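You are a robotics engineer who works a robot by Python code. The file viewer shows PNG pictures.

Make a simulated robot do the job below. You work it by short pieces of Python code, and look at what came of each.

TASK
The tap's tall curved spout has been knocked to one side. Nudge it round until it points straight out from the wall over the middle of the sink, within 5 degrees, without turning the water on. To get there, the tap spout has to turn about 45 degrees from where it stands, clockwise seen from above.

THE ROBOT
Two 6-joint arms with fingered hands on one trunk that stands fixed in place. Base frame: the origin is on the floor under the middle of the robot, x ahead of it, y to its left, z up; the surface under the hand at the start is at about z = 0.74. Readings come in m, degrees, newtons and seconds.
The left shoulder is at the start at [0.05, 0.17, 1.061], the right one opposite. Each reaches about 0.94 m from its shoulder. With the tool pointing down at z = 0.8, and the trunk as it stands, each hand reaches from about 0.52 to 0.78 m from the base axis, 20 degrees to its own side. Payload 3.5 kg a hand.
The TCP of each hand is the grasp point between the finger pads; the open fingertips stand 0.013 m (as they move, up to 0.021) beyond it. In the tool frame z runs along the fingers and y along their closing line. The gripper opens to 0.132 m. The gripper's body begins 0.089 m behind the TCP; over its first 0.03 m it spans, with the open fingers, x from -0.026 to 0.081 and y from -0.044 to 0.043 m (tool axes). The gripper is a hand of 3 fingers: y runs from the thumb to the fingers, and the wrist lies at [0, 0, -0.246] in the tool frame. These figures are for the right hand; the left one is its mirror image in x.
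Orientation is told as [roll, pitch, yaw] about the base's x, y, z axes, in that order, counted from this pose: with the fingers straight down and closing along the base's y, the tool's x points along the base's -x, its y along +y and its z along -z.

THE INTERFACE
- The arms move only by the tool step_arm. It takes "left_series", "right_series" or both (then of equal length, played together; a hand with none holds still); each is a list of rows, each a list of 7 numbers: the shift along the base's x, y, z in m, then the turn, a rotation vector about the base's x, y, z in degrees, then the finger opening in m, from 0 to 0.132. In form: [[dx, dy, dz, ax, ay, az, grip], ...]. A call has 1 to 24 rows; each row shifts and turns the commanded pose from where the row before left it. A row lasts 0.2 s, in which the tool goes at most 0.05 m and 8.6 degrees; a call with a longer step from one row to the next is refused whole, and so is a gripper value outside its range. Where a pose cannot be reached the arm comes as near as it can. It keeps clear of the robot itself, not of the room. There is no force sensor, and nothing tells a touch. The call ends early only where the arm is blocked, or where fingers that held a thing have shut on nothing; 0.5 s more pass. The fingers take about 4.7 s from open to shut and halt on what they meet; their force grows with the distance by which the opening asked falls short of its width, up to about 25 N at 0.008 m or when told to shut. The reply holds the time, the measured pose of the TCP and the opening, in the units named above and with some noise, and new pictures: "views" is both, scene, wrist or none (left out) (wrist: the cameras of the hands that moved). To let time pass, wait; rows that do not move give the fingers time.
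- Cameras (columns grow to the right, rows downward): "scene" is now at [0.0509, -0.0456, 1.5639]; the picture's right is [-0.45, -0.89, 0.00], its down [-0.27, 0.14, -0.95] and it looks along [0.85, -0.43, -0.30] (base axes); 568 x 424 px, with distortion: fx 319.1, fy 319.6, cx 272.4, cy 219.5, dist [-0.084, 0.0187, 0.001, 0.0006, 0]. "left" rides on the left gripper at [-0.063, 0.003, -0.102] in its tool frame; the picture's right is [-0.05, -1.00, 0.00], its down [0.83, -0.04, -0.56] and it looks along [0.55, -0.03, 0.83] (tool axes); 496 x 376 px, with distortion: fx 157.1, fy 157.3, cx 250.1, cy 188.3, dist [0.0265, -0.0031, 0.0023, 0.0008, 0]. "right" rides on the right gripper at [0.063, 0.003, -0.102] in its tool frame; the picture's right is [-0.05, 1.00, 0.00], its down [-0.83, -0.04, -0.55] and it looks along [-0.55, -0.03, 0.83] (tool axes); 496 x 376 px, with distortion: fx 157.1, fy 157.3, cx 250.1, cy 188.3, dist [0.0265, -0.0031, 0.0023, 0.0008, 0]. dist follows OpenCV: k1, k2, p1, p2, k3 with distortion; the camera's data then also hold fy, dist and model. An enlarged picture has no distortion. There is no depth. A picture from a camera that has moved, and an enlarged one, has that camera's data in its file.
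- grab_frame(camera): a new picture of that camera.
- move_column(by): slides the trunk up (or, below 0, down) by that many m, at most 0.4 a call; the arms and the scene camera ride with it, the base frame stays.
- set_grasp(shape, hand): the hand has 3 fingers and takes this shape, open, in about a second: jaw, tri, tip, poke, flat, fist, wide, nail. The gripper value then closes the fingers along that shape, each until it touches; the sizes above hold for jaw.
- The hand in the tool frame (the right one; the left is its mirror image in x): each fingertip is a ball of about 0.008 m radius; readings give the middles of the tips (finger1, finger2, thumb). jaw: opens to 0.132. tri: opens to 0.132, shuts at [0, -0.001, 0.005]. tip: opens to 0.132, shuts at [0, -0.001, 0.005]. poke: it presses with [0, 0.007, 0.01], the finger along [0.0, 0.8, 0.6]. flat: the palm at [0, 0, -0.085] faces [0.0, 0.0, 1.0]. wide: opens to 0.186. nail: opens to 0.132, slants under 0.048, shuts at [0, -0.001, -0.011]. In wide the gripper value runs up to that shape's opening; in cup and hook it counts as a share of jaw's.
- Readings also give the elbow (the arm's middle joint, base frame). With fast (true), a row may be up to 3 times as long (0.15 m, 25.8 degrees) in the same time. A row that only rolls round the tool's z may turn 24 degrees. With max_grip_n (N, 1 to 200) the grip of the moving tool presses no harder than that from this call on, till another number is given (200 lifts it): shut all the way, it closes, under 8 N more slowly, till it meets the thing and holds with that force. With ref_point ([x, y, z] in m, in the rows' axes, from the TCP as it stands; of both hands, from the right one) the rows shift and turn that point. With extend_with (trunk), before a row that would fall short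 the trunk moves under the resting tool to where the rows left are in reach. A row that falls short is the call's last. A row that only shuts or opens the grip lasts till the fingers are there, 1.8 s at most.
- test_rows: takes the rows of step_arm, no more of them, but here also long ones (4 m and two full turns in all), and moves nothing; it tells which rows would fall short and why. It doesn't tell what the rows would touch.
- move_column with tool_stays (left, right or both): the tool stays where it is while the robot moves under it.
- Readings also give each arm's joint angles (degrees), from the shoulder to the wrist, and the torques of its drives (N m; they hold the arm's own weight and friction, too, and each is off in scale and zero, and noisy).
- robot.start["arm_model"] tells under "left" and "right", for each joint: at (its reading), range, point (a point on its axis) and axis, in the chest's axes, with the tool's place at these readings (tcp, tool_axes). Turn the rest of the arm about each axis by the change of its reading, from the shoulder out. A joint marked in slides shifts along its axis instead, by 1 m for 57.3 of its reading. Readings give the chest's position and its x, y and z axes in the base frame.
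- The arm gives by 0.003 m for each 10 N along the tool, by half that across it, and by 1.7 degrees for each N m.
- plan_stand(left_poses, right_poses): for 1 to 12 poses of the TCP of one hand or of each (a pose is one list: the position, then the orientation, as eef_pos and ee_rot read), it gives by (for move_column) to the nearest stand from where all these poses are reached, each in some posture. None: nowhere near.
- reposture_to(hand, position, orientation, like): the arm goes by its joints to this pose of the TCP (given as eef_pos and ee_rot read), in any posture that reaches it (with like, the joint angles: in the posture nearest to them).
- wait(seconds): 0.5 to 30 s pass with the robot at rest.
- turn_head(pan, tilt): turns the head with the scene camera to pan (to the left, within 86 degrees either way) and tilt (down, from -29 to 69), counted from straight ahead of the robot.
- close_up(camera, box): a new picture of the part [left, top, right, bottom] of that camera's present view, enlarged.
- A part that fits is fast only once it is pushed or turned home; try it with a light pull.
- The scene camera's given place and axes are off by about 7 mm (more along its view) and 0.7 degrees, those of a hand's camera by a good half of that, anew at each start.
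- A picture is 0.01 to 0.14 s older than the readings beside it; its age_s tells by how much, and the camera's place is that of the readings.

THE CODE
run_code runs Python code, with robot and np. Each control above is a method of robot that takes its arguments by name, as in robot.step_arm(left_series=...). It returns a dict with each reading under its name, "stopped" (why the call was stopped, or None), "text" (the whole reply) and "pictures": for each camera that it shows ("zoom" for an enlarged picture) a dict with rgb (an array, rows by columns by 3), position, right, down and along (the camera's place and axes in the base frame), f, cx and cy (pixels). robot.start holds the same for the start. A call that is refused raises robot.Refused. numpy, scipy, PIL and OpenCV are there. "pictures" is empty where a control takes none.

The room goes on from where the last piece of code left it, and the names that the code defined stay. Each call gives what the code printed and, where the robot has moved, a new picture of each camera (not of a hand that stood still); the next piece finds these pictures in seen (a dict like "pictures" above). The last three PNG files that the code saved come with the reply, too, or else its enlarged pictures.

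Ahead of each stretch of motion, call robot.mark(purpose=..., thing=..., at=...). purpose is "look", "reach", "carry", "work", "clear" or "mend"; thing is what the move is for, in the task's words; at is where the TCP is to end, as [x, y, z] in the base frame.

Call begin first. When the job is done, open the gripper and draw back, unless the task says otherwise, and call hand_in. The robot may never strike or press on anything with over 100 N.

Request:
begin()

```text
The code runs in /workdir/runs/start0.
time_s: 0.0
left_eef_pos: [0.6837, 0.1692, 1.0982]
left_ee_rot: [0.0, 0.0, 0.0]
left_grip_width: 0.1317
left_shape: jaw
left_fingertips: [[-0.0116, 0.0745, 0.0052], [0.0118, 0.0729, 0.0048], [0.0008, -0.0752, 0.0036]]
left_joint angles: [0.0, 114.2, 0.0, 15.7, 0.0, -114.2, 90.0]
left_joint torques: [-1.25, 15.37, -1.57, 10.89, 0.09, 0.13, -0.11]
left_elbow: [0.5908, 0.1685, 1.3055]
right_eef_pos: [0.6827, -0.1706, 1.0793]
right_ee_rot: [0.1, 0.0, -0.1]
right_grip_width: 0.1319
right_shape: jaw
right_fingertips: [[0.0113, 0.073, 0.0055], [-0.0127, 0.0745, 0.005], [-0.0001, -0.075, 0.0038]]
right_joint angles: [0.0, 112.8, 0.0, 15.2, 0.0, -112.8, -90.0]
right_joint torques: [-0.49, 10.46, 0.41, 9.63, 0.15, -0.01, 0.08]
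right_elbow: [0.5897, -0.17, 1.2895]
trunk travel left (down, up): [-0.546, 0.164]
chest position: [0.0002, -0.0002, 1.0598]
chest axes: [[1.0, 0.0, -0.0004], [0.0, 1.0, 0.0], [0.0004, 0.0, 1.0]]
head pan, tilt: [-26.8, 17.7]
at 0 s; pictures: scene, right, left
```

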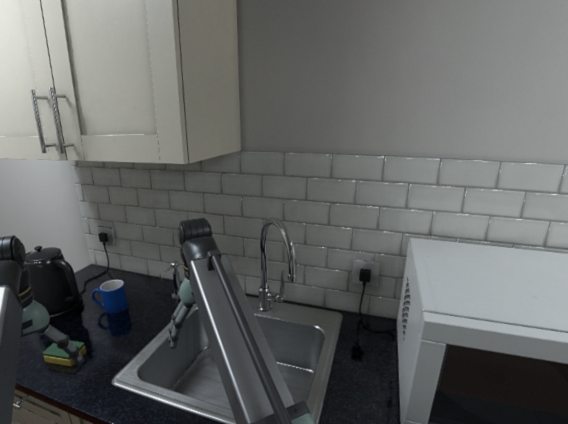

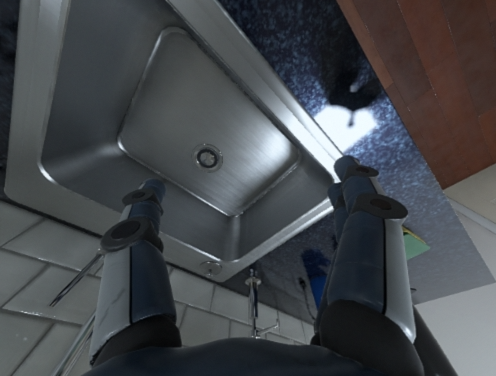

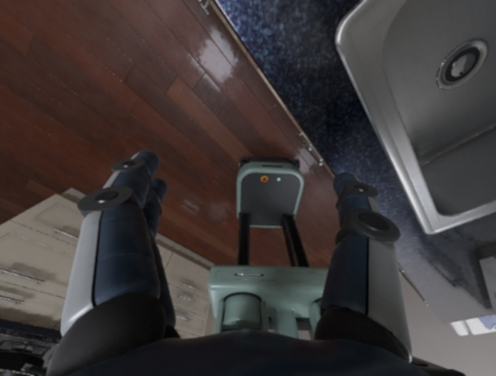

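```python
from PIL import Image
s=robot.start
print(s.keys())
for k,p in s['pictures'].items():
    print(k,{a:(b if a!='rgb' else b.shape) for a,b in p.items()})
print(s['arm_model'])
z1=robot.close_up(camera='scene',box=[220,200,340,330])
z2=robot.close_up(camera='scene',box=[90,200,390,424])
for z in (z1,z2):
    p=z['pictures']['zoom'];print({a:(b if a!='rgb' else b.shape) for a,b in p.items()})
```

```text
dict_keys(['stopped', 'text', 'time_s', 'left_eef_pos', 'left_ee_rot', 'left_grip_width', 'left_shape', 'left_fingertips', 'left_joint angles', 'left_joint torques', 'left_elbow', 'right_eef_pos', 'right_ee_rot', 'right_grip_width', 'right_shape', 'right_fingertips', 'right_joint angles', 'right_joint torques', 'right_elbow', 'trunk travel left (down, up)', 'chest position', 'chest axes', 'head pan, tilt', 'pictures', 'arm_model'])
scene {'position': array([ 0.0509, -0.0456,  1.5639]), 'right': array([-4.510e-01, -8.925e-01,  2.000e-04]), 'down': array([-0.2711,  0.1368, -0.9528]), 'along': array([ 0.8504, -0.4298, -0.3037]), 'f': 319.1, 'cx': 272.4, 'cy': 219.5, 'fy': 319.6, 'dist': array([-0.084 ,  0.0187,  0.001 ,  0.0006,  0.    ]), 'model': 'radial', 'age_s': 0.044, 'rgb': (424, 568, 3)}
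right {'position': array([ 0.621 , -0.1662,  1.1819]), 'right': array([ 5.210e-02,  9.986e-01, -2.000e-04]), 'down': array([ 0.8309, -0.0432,  0.5548]), 'along': array([ 0.5541, -0.029 , -0.832 ]), 'f': 157.1, 'cx': 250.1, 'cy': 188.3, 'fy': 157.3, 'dist': array([ 0.0265, -0.0031,  0.0023,  0.0008,  0.    ]), 'model': 'radial', 'age_s': 0.032, 'rgb': (376, 496, 3)}
left {'position': array([0.7453, 0.1725, 1.2016]), 'right': array([ 5.120e-02, -9.987e-01,  2.000e-04]), 'down': array([-0.8299, -0.0424,  0.5562]), 'along': array([-0.5555, -0.0286, -0.8311]), 'f': 157.1, 'cx': 250.1, 'cy': 188.3, 'fy': 157.3, 'dist': array([ 0.0265, -0.0031,  0.0023,  0.0008,  0.    ]), 'model': 'radial', 'age_s': 0.032, 'rgb': (376, 496, 3)}
{'left': {'at': [0.0, 114.25, 0.01, 15.67, -0.01, -114.24, 90.0], 'range': [[-107.0, 107.0], [38.0, 138.0], [0.0, 0.0], [0.0, 16.0], [-164.0, 164.0], [-115.0, 115.0], [-172.0, 172.0]], 'point': [[0.0496, 0.17, -0.1293], [0.0496, 0.17, 0.0007], [0.3231, 0.17, 0.124], [0.5907, 0.17, 0.2447], [0.5907, 0.17, 0.2447], [0.6818, 0.17, 0.2858], [0.6819, 0.17, 0.2208]], 'axis': [[-0.0004, 0.0, 1.0], [0.0, -1.0, 0.0], [0.0, 0.0, 0.0], [0.9116, 0.0, 0.411], [-0.9116, 0.0, -0.411], [0.0, -1.0, -0.0001], [-0.0005, -0.0001, 1.0]], 'slides': [False, False, False, True, False, False, False], 'tcp': [0.682, 0.17, 0.0395], 'tool_axes': [[-1.0, 0.0001, -0.0005], [0.0001, 1.0, 0.0001], [0.0005, 0.0001, -1.0]]}, 'right': {'at': [0.0, 112.83, 0.0, 15.22, 0.0, -112.83, -89.99], 'range': [[-107.0, 107.0], [38.0, 138.0], [0.0, 0.0], [0.0, 16.0], [-164.0, 164.0], [-115.0, 115.0], [-172.0, 172.0]], 'point': [[0.0496, -0.17, -0.1293], [0.0496, -0.17, 0.0007], [0.326, -0.17, 0.1172], [0.5893, -0.17, 0.2282], [0.5893, -0.17, 0.2282], [0.6815, -0.17, 0.2671], [0.6815, -0.17, 0.2021]],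 'axis': [[0.0004, 0.0, -1.0], [0.0, -1.0, 0.0], [0.0, 0.0, 0.0], [0.9215, 0.0, 0.3884], [0.9215, 0.0, 0.3884], [0.0, -1.0, 0.0001], [0.0005, -0.0001, -1.0]], 'slides': [False, False, False, True, False, False, False], 'tcp': [0.6816, -0.17, 0.0207], 'tool_axes': [[-1.0, 0.0001, -0.0005], [0.0001, 1.0, -0.0001], [0.0005, -0.0001, -1.0]]}}
{'position': array([ 0.0509, -0.0456,  1.5639]), 'right': array([-4.510e-01, -8.925e-01,  2.000e-04]), 'down': array([-0.2711,  0.1368, -0.9528]), 'along': array([ 0.8504, -0.4298, -0.3037]), 'f': 1024.1, 'cx': 259.2, 'cy': 62.7, 'age_s': 0.044, 'rgb': (421, 568, 3)}
{'position': array([ 0.0509, -0.0456,  1.5639]), 'right': array([-4.510e-01, -8.925e-01,  2.000e-04]), 'down': array([-0.2711,  0.1368, -0.9528]), 'along': array([ 0.8504, -0.4298, -0.3037]), 'f': 569.2, 'cx': 347.1, 'cy': 35.8, 'age_s': 0.044, 'rgb': (421, 568, 3)}
at 0 s; pictures: 002_zoom.png, 003_zoom.png
```

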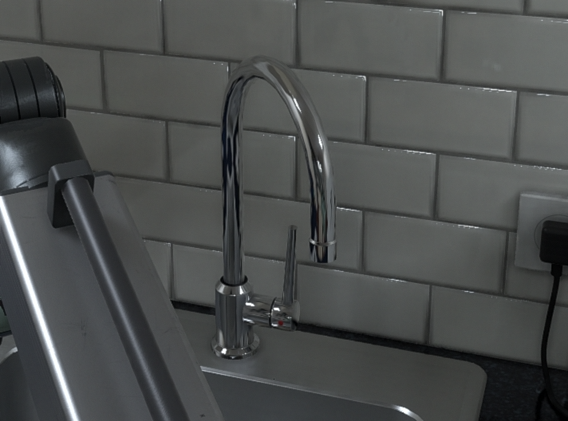

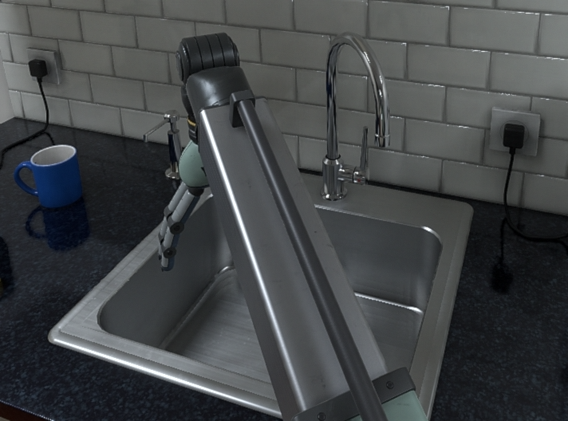

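```python
import cv2
def ray(p,u,v):
    if 'dist' in p and p['dist'] is not None:
        K=np.array([[p['f'],0,p['cx']],[0,p.get('fy',p['f']),p['cy']],[0,0,1]])
        x,y=cv2.undistortPointsIter(np.array([[[u,v]]],float),K,np.array(p['dist'],float),None,None,(3,100,1e-9))[0,0]
    else:
        x=(u-p['cx'])/p['f'];y=(v-p['cy'])/p.get('fy',p['f'])
    d=x*np.array(p['right'])+y*np.array(p['down'])+np.array(p['along'])
    return np.array(p['position']),d/np.linalg.norm(d)
def proj(p,X):
    d=np.array(X)-p['position']
    x,y,z=d@p['right'],d@p['down'],d@p['along']
    x=x/z;y=y/z
    if 'dist' in p:
        k1,k2,p1,p2,k3=p['dist'];r=x*x+y*y
        q=1+k1*r+k2*r*r+k3*r**3
        x,y=x*q+2*p1*x*y+p2*(r+2*x*x),y*q+p1*(r+2*y*y)+2*p2*x*y
    return np.array([x*p['f']+p['cx'],y*p.get('fy',p['f'])+p['cy']]).T
def onz(p,u,v,z):
    o,d=ray(p,u,v);return o+d*(z-o[2])/d[2]
def tri(*rs):
    A=np.zeros((3,3));b=np.zeros(3)
    for o,d in rs:
        M=np.eye(3)-np.outer(d,d);A+=M;b+=M@o
    X=np.linalg.solve(A,b)
    return X,[round(float(np.linalg.norm(np.cross(X-o,d))),4) for o,d in rs]
Z1=z1['pictures']['zoom'];Z2=z2['pictures']['zoom']
R1=robot.close_up(camera='right',box=[0,200,200,376])['pictures']['zoom']
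R2=robot.close_up(camera='right',box=[160,180,400,376])['pictures']['zoom']
Image.fromarray(s['pictures']['right']['rgb']).resize((1488,1128),Image.LANCZOS).save('r.png')
Image.fromarray(R1['rgb']).resize((R1['rgb'].shape[1]*2,R1['rgb'].shape[0]*2),Image.LANCZOS).save('r1.png')
Image.fromarray(s['pictures']['scene']['rgb']).resize((1704,1272),Image.LANCZOS).save('s.png')
print(R1['rgb'].shape)
```

```text
(375, 496, 3)
at 0 s; pictures: r.png, r1.png, s.png
```

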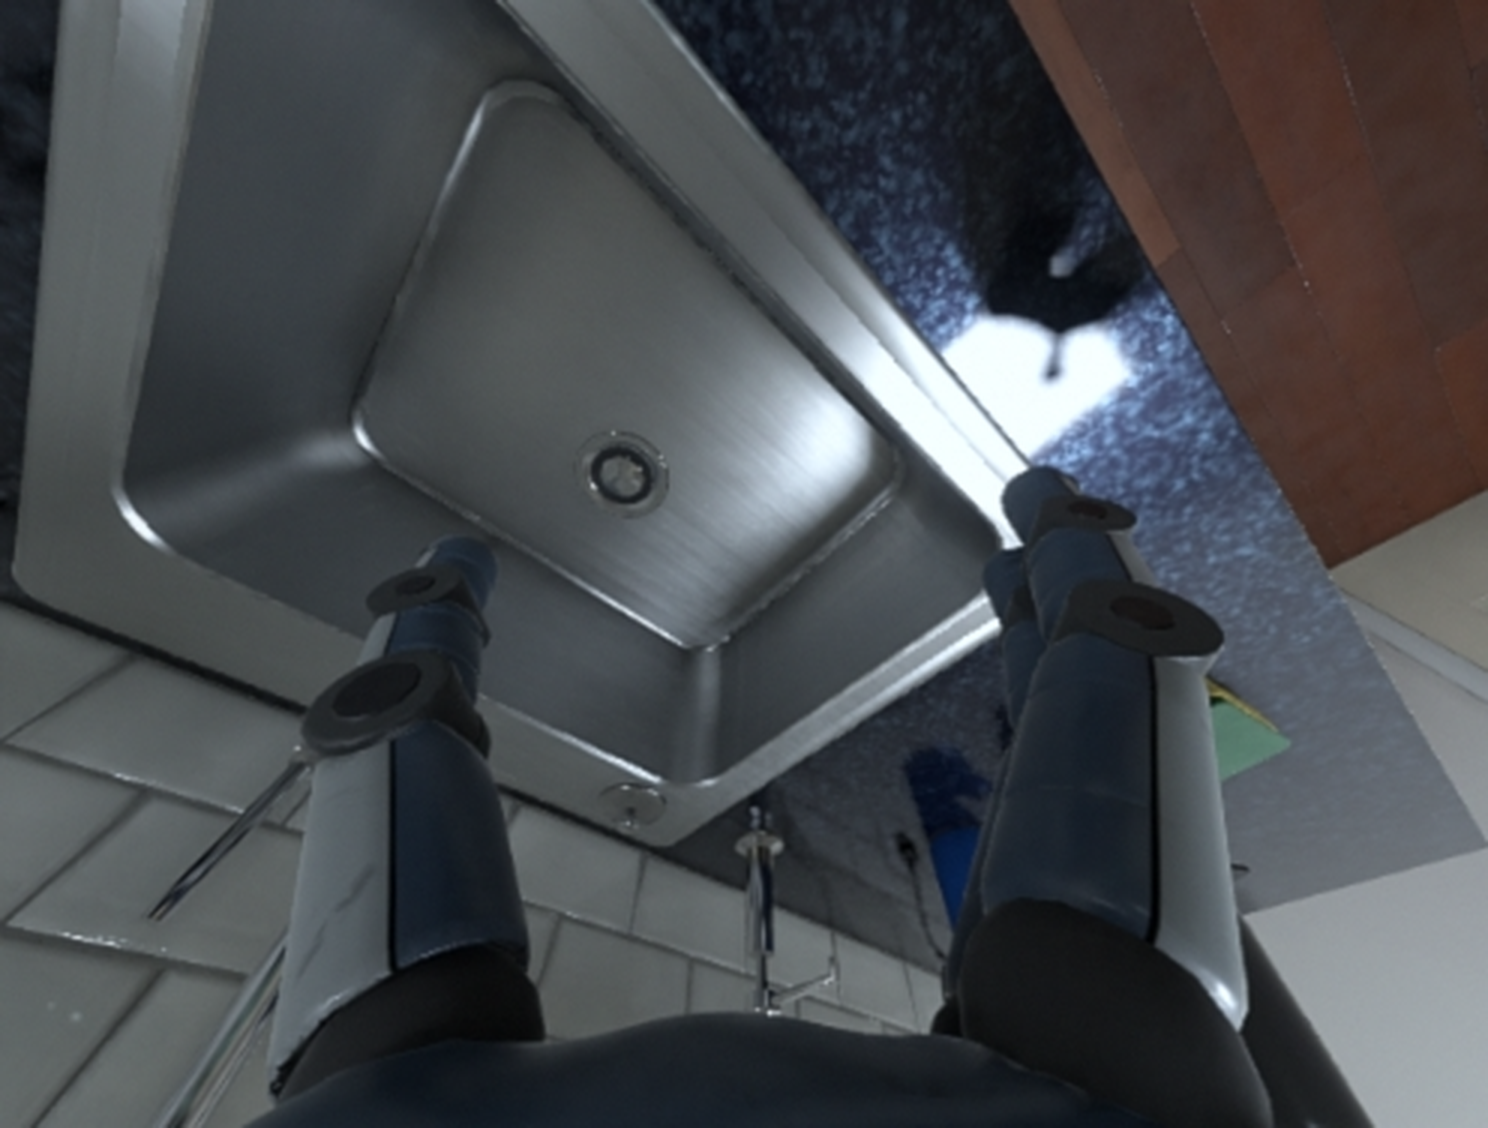

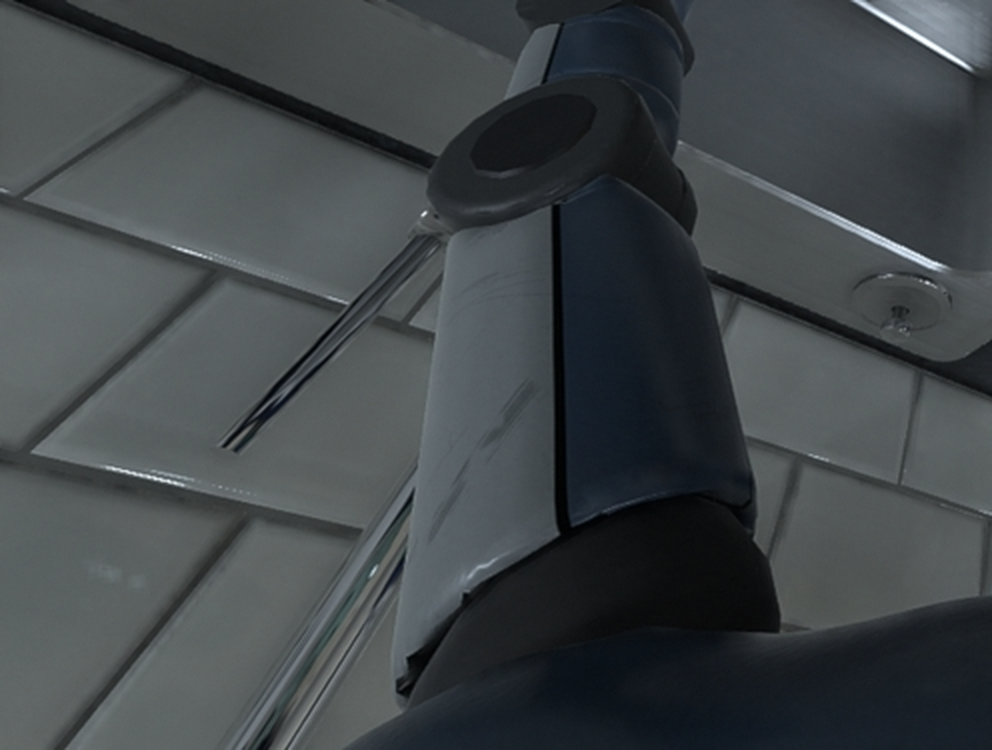

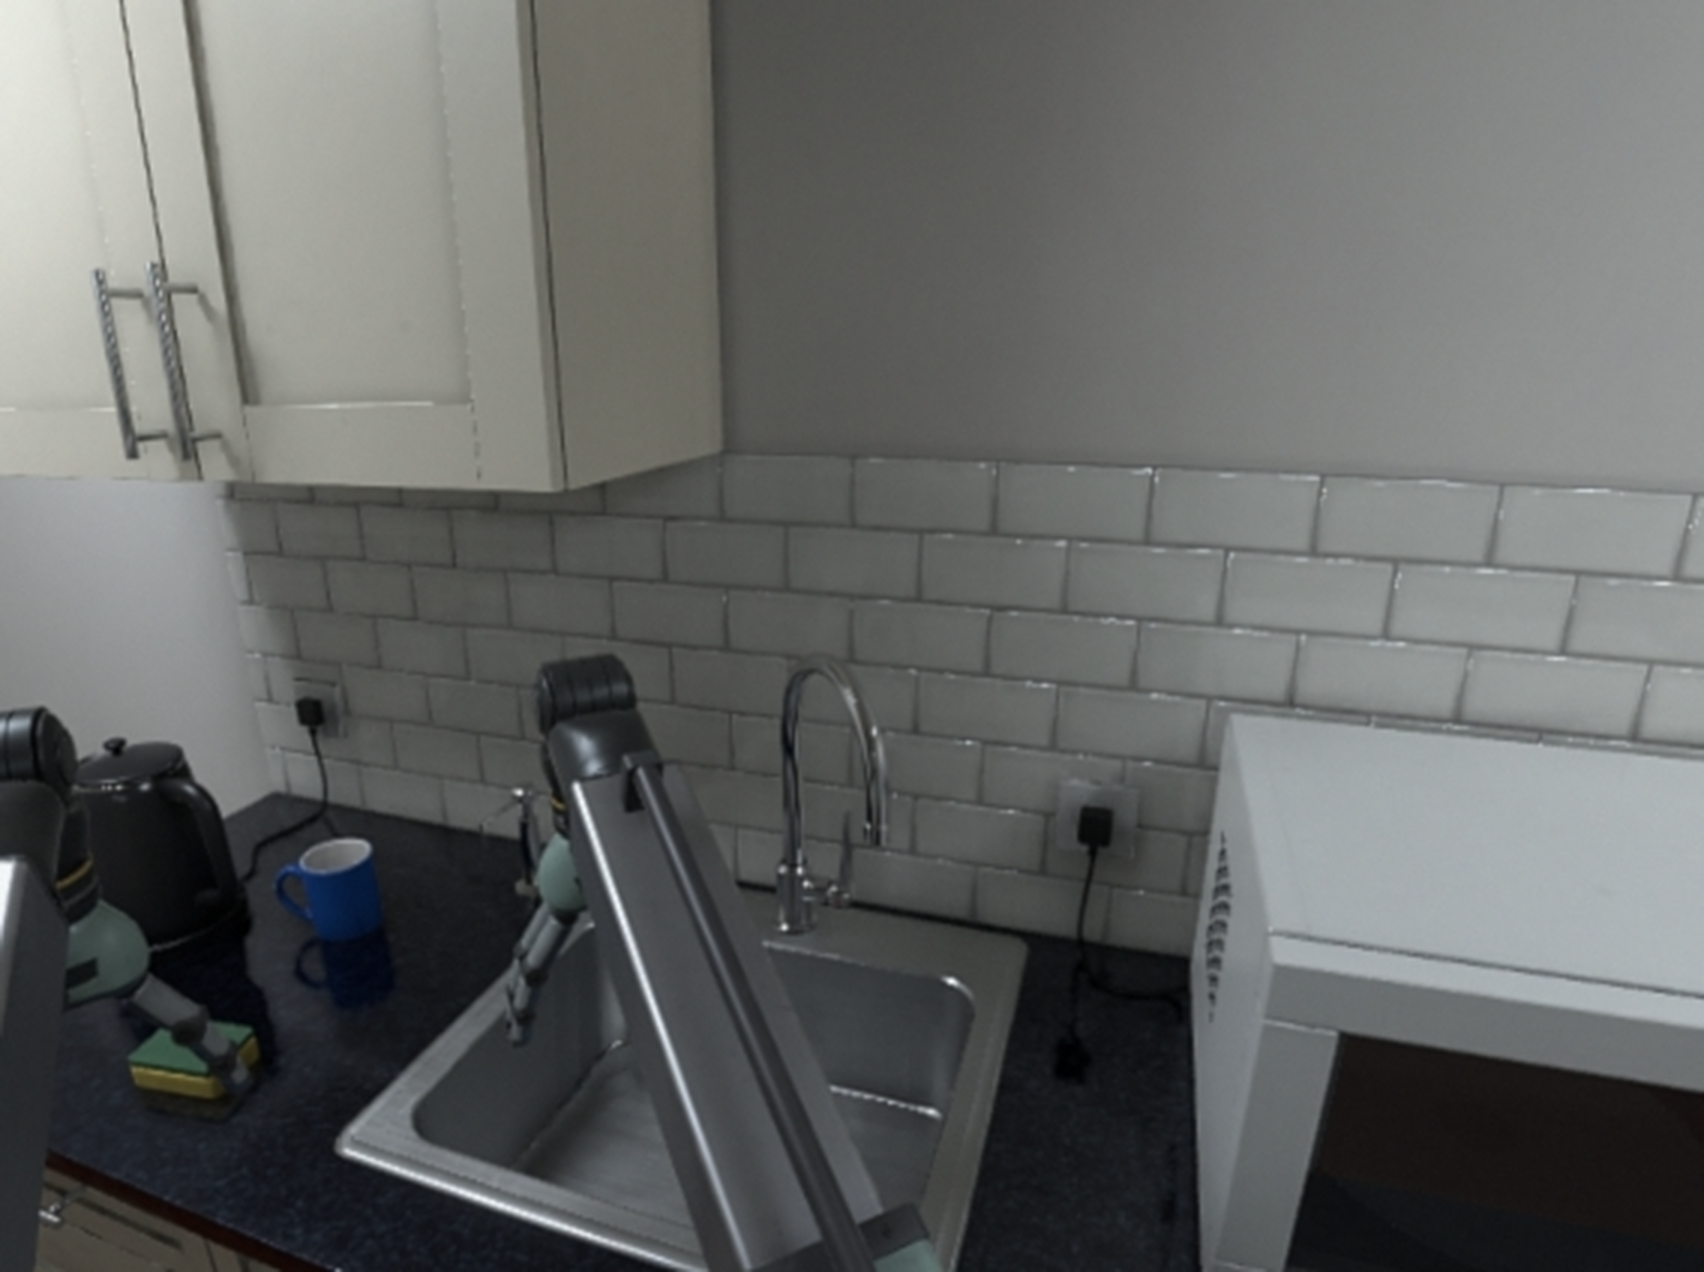

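```python
S=s['pictures']['scene'];R=s['pictures']['right'];L=s['pictures']['left']
def q(u,v,k=3): return ((u+.5)/k-.5,(v+.5)/k-.5)
print('lever',tri(ray(Z1,293,226),ray(R1,*q(230,446,2))))
print('corner',tri(ray(S,*q(1025,942)),ray(R,*q(18,585))))
print('soap',tri(ray(S,*q(525,888)),ray(R,*q(758,845))))
print('inner corner',tri(ray(S,*q(966,985)),ray(R,*q(122,515))))
print('FL corner',tri(ray(S,*q(336,1148)),ray(L,336,38)))
for z in (0.9,0.92):
    print(z,'base',onz(Z1,235,347,z))
    def dirn(p,a,b):
        A=onz(p,*a,z);B=onz(p,*b,z);d=B-A;return A.round(3),B.round(3),np.degrees(np.arctan2(d[1],d[0])).round(2)
    print('sinkfront S',dirn(S,q(345,1156),q(690,1268)))
    print('sinkright S',dirn(S,q(1027,955),q(960,1265)))
    print('sinkleft S',dirn(S,q(340,1135),q(500,980)))
    print('sinkfront R',dirn(R,q(655,0),q(1030,465)))
    print('counterfront R',dirn(R,q(1010,0),q(1330,570)))
    print('sinkright R',dirn(R,q(55,0),q(15,560)))
    print('wall R',dirn(R,q(0,600),q(750,893)))
    print('tiles S',dirn(S,q(725,453),q(1695,493)))
    print('tiles S',dirn(S,q(280,793),q(1190,956)))
Z3=robot.close_up(camera='scene',box=[245,210,315,320])['pictures']['zoom']
Image.fromarray(Z3['rgb']).resize((Z3['rgb'].shape[1]*3,Z3['rgb'].shape[0]*3),Image.LANCZOS).save('z3.png')
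```

```text
lever (array([ 0.93099323, -0.53195232,  1.05687094]), [0.0008, 0.0008])
corner (array([ 0.79831988, -0.696232  ,  0.90402778]), [0.0049, 0.0049])
soap (array([ 1.17203701, -0.1893446 ,  0.91493508]), [0.0026, 0.0026])
inner corner (array([ 0.74624135, -0.57311642,  0.91556022]), [0.0086, 0.0086])
FL corner (array([0.8034804 , 0.05149853, 0.91131831]), [0.0093, 0.0093])
0.9 base [ 0.96902855 -0.47876554  0.9       ]
sinkfront S (array([0.812, 0.039, 0.9  ]), array([ 0.577, -0.2  ,  0.9  ]), np.float64(-134.51))
sinkright S (array([ 0.788, -0.691,  0.9  ]), array([ 0.485, -0.388,  0.9  ]), np.float64(134.97))
sinkleft S (array([0.84 , 0.042, 0.9  ]), array([ 1.014, -0.131,  0.9  ]), np.float64(-44.93))
sinkfront R (array([ 0.539, -0.2  ,  0.9  ]), array([0.742, 0.001, 0.9  ]), np.float64(44.8))
counterfront R (array([ 0.547, -0.061,  0.9  ]), array([0.832, 0.227, 0.9  ]), np.float64(45.32))
sinkright R (array([ 0.529, -0.433,  0.9  ]), array([ 0.776, -0.678,  0.9  ]), np.float64(-44.9))
wall R (array([ 0.808, -0.719,  0.9  ]), array([ 1.317, -0.204,  0.9  ]), np.float64(45.25))
tiles S (array([ 6.55 , -2.582,  0.9  ]), array([ 2.48, -7.06,  0.9 ]), np.float64(-132.27))
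tiles S (array([1.67 , 0.115, 0.9  ]), array([ 0.696, -0.859,  0.9  ]), np.float64(-135.0))
0.92 base [ 0.94136991 -0.46571642  0.92      ]
sinkfront S (array([0.789, 0.036, 0.92 ]), array([ 0.561, -0.196,  0.92 ]), np.float64(-134.51))
sinkright S (array([ 0.766, -0.672,  0.92 ]), array([ 0.472, -0.378,  0.92 ]), np.float64(134.97))
sinkleft S (array([0.816, 0.04 , 0.92 ]), array([ 0.985, -0.129,  0.92 ]), np.float64(-44.93))
sinkfront R (array([ 0.545, -0.198,  0.92 ]), array([ 0.733, -0.011,  0.92 ]), np.float64(44.8))
counterfront R (array([ 0.552, -0.069,  0.92 ]), array([0.817, 0.199, 0.92 ]), np.float64(45.32))
sinkright R (array([ 0.536, -0.414,  0.92 ]), array([ 0.765, -0.642,  0.92 ]), np.float64(-44.9))
wall R (array([ 0.795, -0.679,  0.92 ]), array([ 1.268, -0.202,  0.92 ]), np.float64(45.25))
tiles S (array([ 6.354, -2.506,  0.92 ]), array([ 2.407, -6.849,  0.92 ]), np.float64(-132.27))
tiles S (array([1.621, 0.11 , 0.92 ]), array([ 0.676, -0.835,  0.92 ]), np.float64(-135.0))
at 0 s; pictures: z3.png
```

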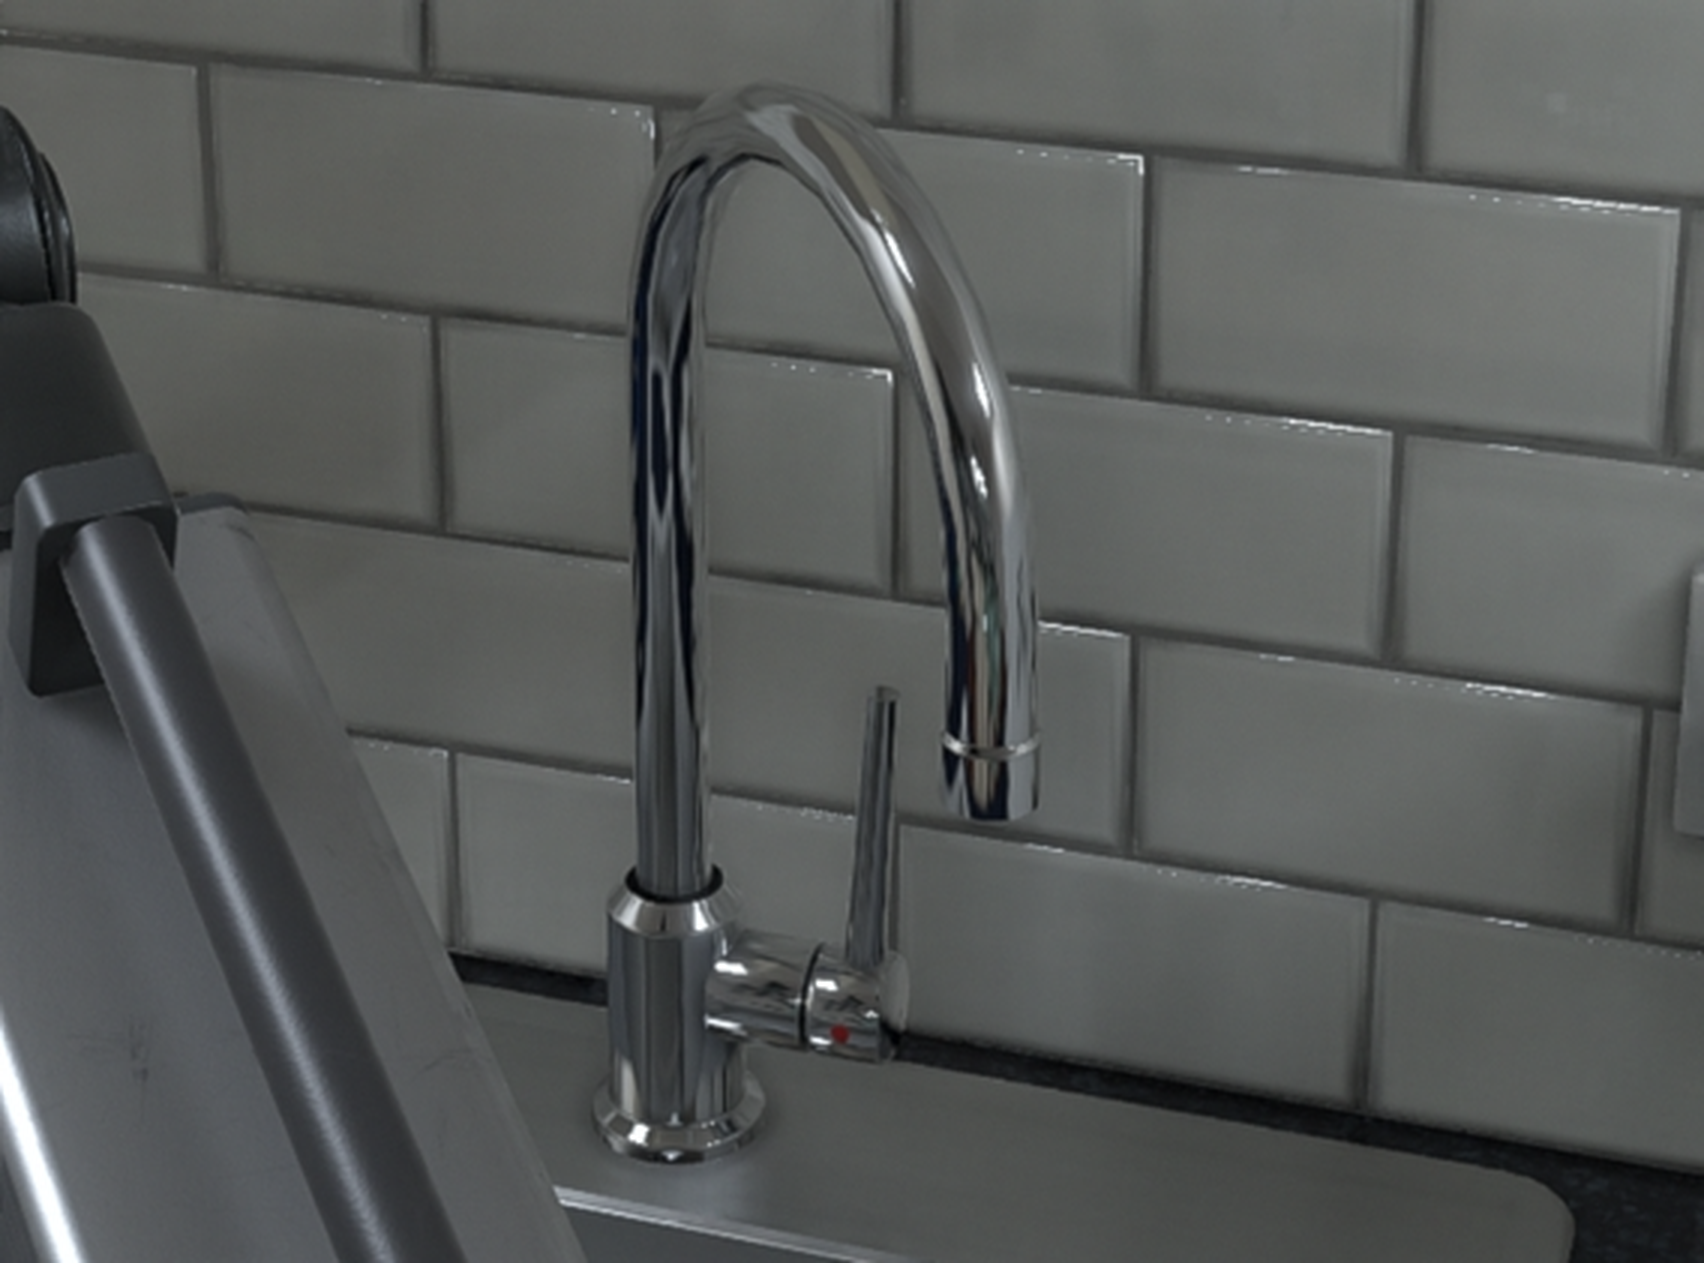

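```python
from scipy.spatial.transform import Rotation as Rot, Slerp
def onplane(p,u,v,n,c):
    o,d=ray(p,u,v);n=np.array(n,float);return o+d*(c-o@n)/(d@n)
for zc in (0.90,0.915,0.93):
    B=onz(Z3,*q(680,1120),zc);print('base',B.round(3))
    for nm,uv in dict(out=(992,803),ring=(992,738),leg=(990,600),top=(790,125)).items():
        print('  ',nm,onplane(Z3,*q(*uv),[0,1,0],B[1]).round(3))
# riser seen by the right camera (vertical plane) crossed with scene's
def az(p,u,v):
    o,d=ray(p,u,v);d=d.copy();d[2]=0;o=o.copy();o[2]=0;return o,d/np.linalg.norm(d)
print('axis',tri(az(Z3,*q(672,800)),az(R1,*q(270,745,2))),tri(az(Z3,*q(672,800)),az(R1,*q(365,600,2))))
print('mw back',onplane(S,*q(1230,715),[1,-1,0],1.48))
A=onplane(S,*q(1230,715),[1,-1,0],1.45);print(A,onz(S,*q(1270,932),A[2]),onz(S,*q(1700,995),A[2]))
print('mw bottom',onz(S,*q(1192,1030),0.92),onz(S,*q(1200,1260),0.92))
R0=np.diag([-1.,1,-1])
def Rof(rpy): return Rot.from_euler('xyz',rpy,degrees=True)
def rows_from(poses,grips):
    rows=[]
    for (p0,r0),(p1,r1),g in zip(poses[:-1],poses[1:],grips):
        rows.append([*map(float,np.array(p1)-p0),*map(float,(r1*r0.inv()).as_rotvec(degrees=True)),float(g)])
    return rows
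print((Rof([0,-55,-10]).as_matrix()@R0).round(2))
```

```text
base [ 0.969 -0.479  0.9  ]
   out [ 0.778 -0.479  1.106]
   ring [ 0.779 -0.479  1.124]
   leg [ 0.781 -0.479  1.162]
   top [ 0.894 -0.479  1.257]
base [ 0.948 -0.469  0.915]
   out [ 0.762 -0.469  1.116]
   ring [ 0.762 -0.469  1.134]
   leg [ 0.765 -0.469  1.171]
   top [ 0.874 -0.469  1.264]
base [ 0.927 -0.46   0.93 ]
   out [ 0.745 -0.46   1.127]
   ring [ 0.746 -0.46   1.144]
   leg [ 0.748 -0.46   1.18 ]
   top [ 0.855 -0.46   1.271]
axis (array([ 1.0004259 , -0.49200594,  0.        ]), [0.0, 0.0]) (array([ 1.00256755, -0.4930128 ,  0.        ]), [0.0, 0.0])
mw back [ 0.65967641 -0.82032359  1.22074631]
[ 0.64647562 -0.80352438  1.2281873 ] [ 0.37100259 -0.52043304  1.2281873 ] [ 0.20505491 -0.68649463  1.2281873 ]
mw bottom [ 0.58374436 -0.73878634  0.92      ] [ 0.38878207 -0.54053458  0.92      ]
[[-0.56  0.17  0.81]
 [ 0.1   0.98 -0.14]
 [-0.82  0.   -0.57]]
at 0 s; pictures: none, as the robot has not moved
```

```python
p0=np.array(s['right_eef_pos']);r0=Rof(s['right_ee_rot'])
p1=np.array([0.685,-0.445,1.15]);r1=Rof([0,-62,-20])
N=12
ts=[0.35*t+0.65*(3*t*t-2*t**3) for t in np.linspace(0,1,N+1)]
sl=Slerp([0,1],Rot.concatenate([r0,r1]))
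c=np.array([0.655,-0.36,1.135])
poses=[((1-t)**2*p0+2*t*(1-t)*c+t*t*p1,sl(min(t,1))) for t in ts]
rows=rows_from(poses,np.linspace(0.132,0.07,N+1)[1:])
for p,r in poses: print(p.round(3),(p+r.as_matrix()@R0@[0,0,-0.246]).round(3))
print(max(np.linalg.norm(r[:3]) for r in rows),max(np.linalg.norm(r[3:6]) for r in rows))
more=rows_from([(p1,r1),(np.array([0.79,-0.475,1.15]),r1),(np.array([0.80,-0.39,1.15]),Rof([0,-62,-30])),(np.array([0.86,-0.33,1.15]),Rof([0,-62,-42]))],[0.07]*3)
print(robot.test_rows(right_series=rows+more)['text'])
```

```text
[ 0.683 -0.171  1.079] [ 0.683 -0.171  1.325]
[ 0.68  -0.186  1.084] [ 0.669 -0.185  1.33 ]
[ 0.677 -0.21   1.091] [ 0.65  -0.205  1.335]
[ 0.674 -0.238  1.099] [ 0.625 -0.229  1.34 ]
[ 0.672 -0.27   1.108] [ 0.598 -0.254  1.342]
[ 0.67  -0.303  1.117] [ 0.571 -0.279  1.341]
[ 0.669 -0.334  1.125] [ 0.546 -0.302  1.335]
[ 0.67  -0.363  1.132] [ 0.525 -0.322  1.326]
[ 0.673 -0.388  1.138] [ 0.508 -0.338  1.314]
[ 0.676 -0.409  1.143] [ 0.495 -0.351  1.3  ]
[ 0.679 -0.426  1.146] [ 0.487 -0.361  1.286]
[ 0.683 -0.438  1.149] [ 0.483 -0.367  1.274]
[ 0.685 -0.445  1.15 ] [ 0.481 -0.371  1.265]
0.0336389175127537 7.109329539999928
every row is in reach
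right fingertips at the last pose, as now bent (base frame): [[0.908, -0.274, 1.138], [0.916, -0.281, 1.159], [0.812, -0.387, 1.149]]
at 0 s; pictures: scene
```

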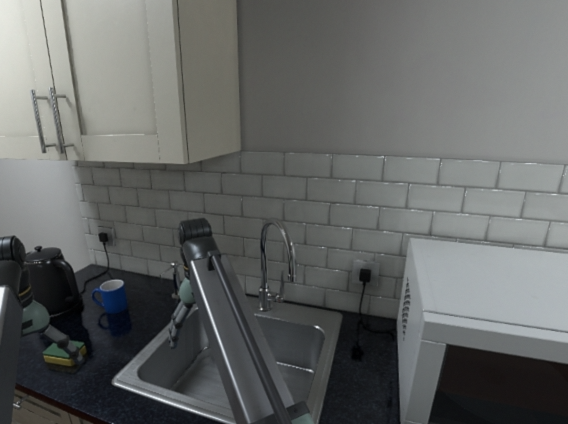

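```python
robot.mark(purpose='reach',thing='tap spout',at=p1.tolist())
a=robot.step_arm(right_series=rows,views='both')
print(a['text'])
Ra=a['pictures']['right'];Sa=a['pictures']['scene']
def save(p,name,k=2):
    Image.fromarray(p['rgb']).resize((p['rgb'].shape[1]*k,p['rgb'].shape[0]*k),Image.LANCZOS).save(name)
Ra1=robot.close_up(camera='right',box=[130,40,370,290])['pictures']['zoom']
Sa1=robot.close_up(camera='scene',box=[220,205,380,345])['pictures']['zoom']
save(Ra,'ra.png',3);save(Ra1,'ra1.png',3);save(Sa1,'sa1.png',3)
```

```text
time_s: 3.0
left_eef_pos: [0.684, 0.1689, 1.0983]
left_ee_rot: [0.0, 0.0, 0.0]
left_grip_width: 0.1317
left_shape: jaw
left_fingertips: [[-0.0116, 0.0745, 0.0052], [0.0118, 0.0729, 0.0048], [0.0008, -0.0752, 0.0036]]
left_joint angles: [0.0, 114.2, 0.0, 15.7, 0.0, -114.2, 90.0]
left_joint torques: [-1.15, 15.61, -1.54, 10.24, 0.09, 0.12, -0.1]
left_elbow: [0.5884, 0.1689, 1.3037]
right_eef_pos: [0.6843, -0.4443, 1.1511]
right_ee_rot: [0.1, -62.0, -20.0]
right_grip_width: 0.0723
right_shape: jaw
right_fingertips: [[0.0119, 0.0405, 0.0048], [-0.0118, 0.0405, 0.0045], [0.0001, -0.0466, 0.0041]]
right_joint angles: [24.9, 113.6, 0.0, 5.6, 5.6, -51.7, -95.7]
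right_joint torques: [-0.9, 7.78, 0.28, 10.16, 0.18, 1.17, 0.12]
right_elbow: [0.3964, -0.329, 1.2286]
right joints allow a turn about the tool's z of: [260.0, -70.0]
trunk travel left (down, up): [-0.546, 0.164]
chest position: [0.0001, -0.0004, 1.0598]
chest axes: [[1.0, 0.0, -0.0002], [0.0, 1.0, 0.0002], [0.0002, -0.0002, 1.0]]
head pan, tilt: [-26.8, 17.7]
at 3 s; pictures: scene, right, ra.png, ra1.png, sa1.png
```

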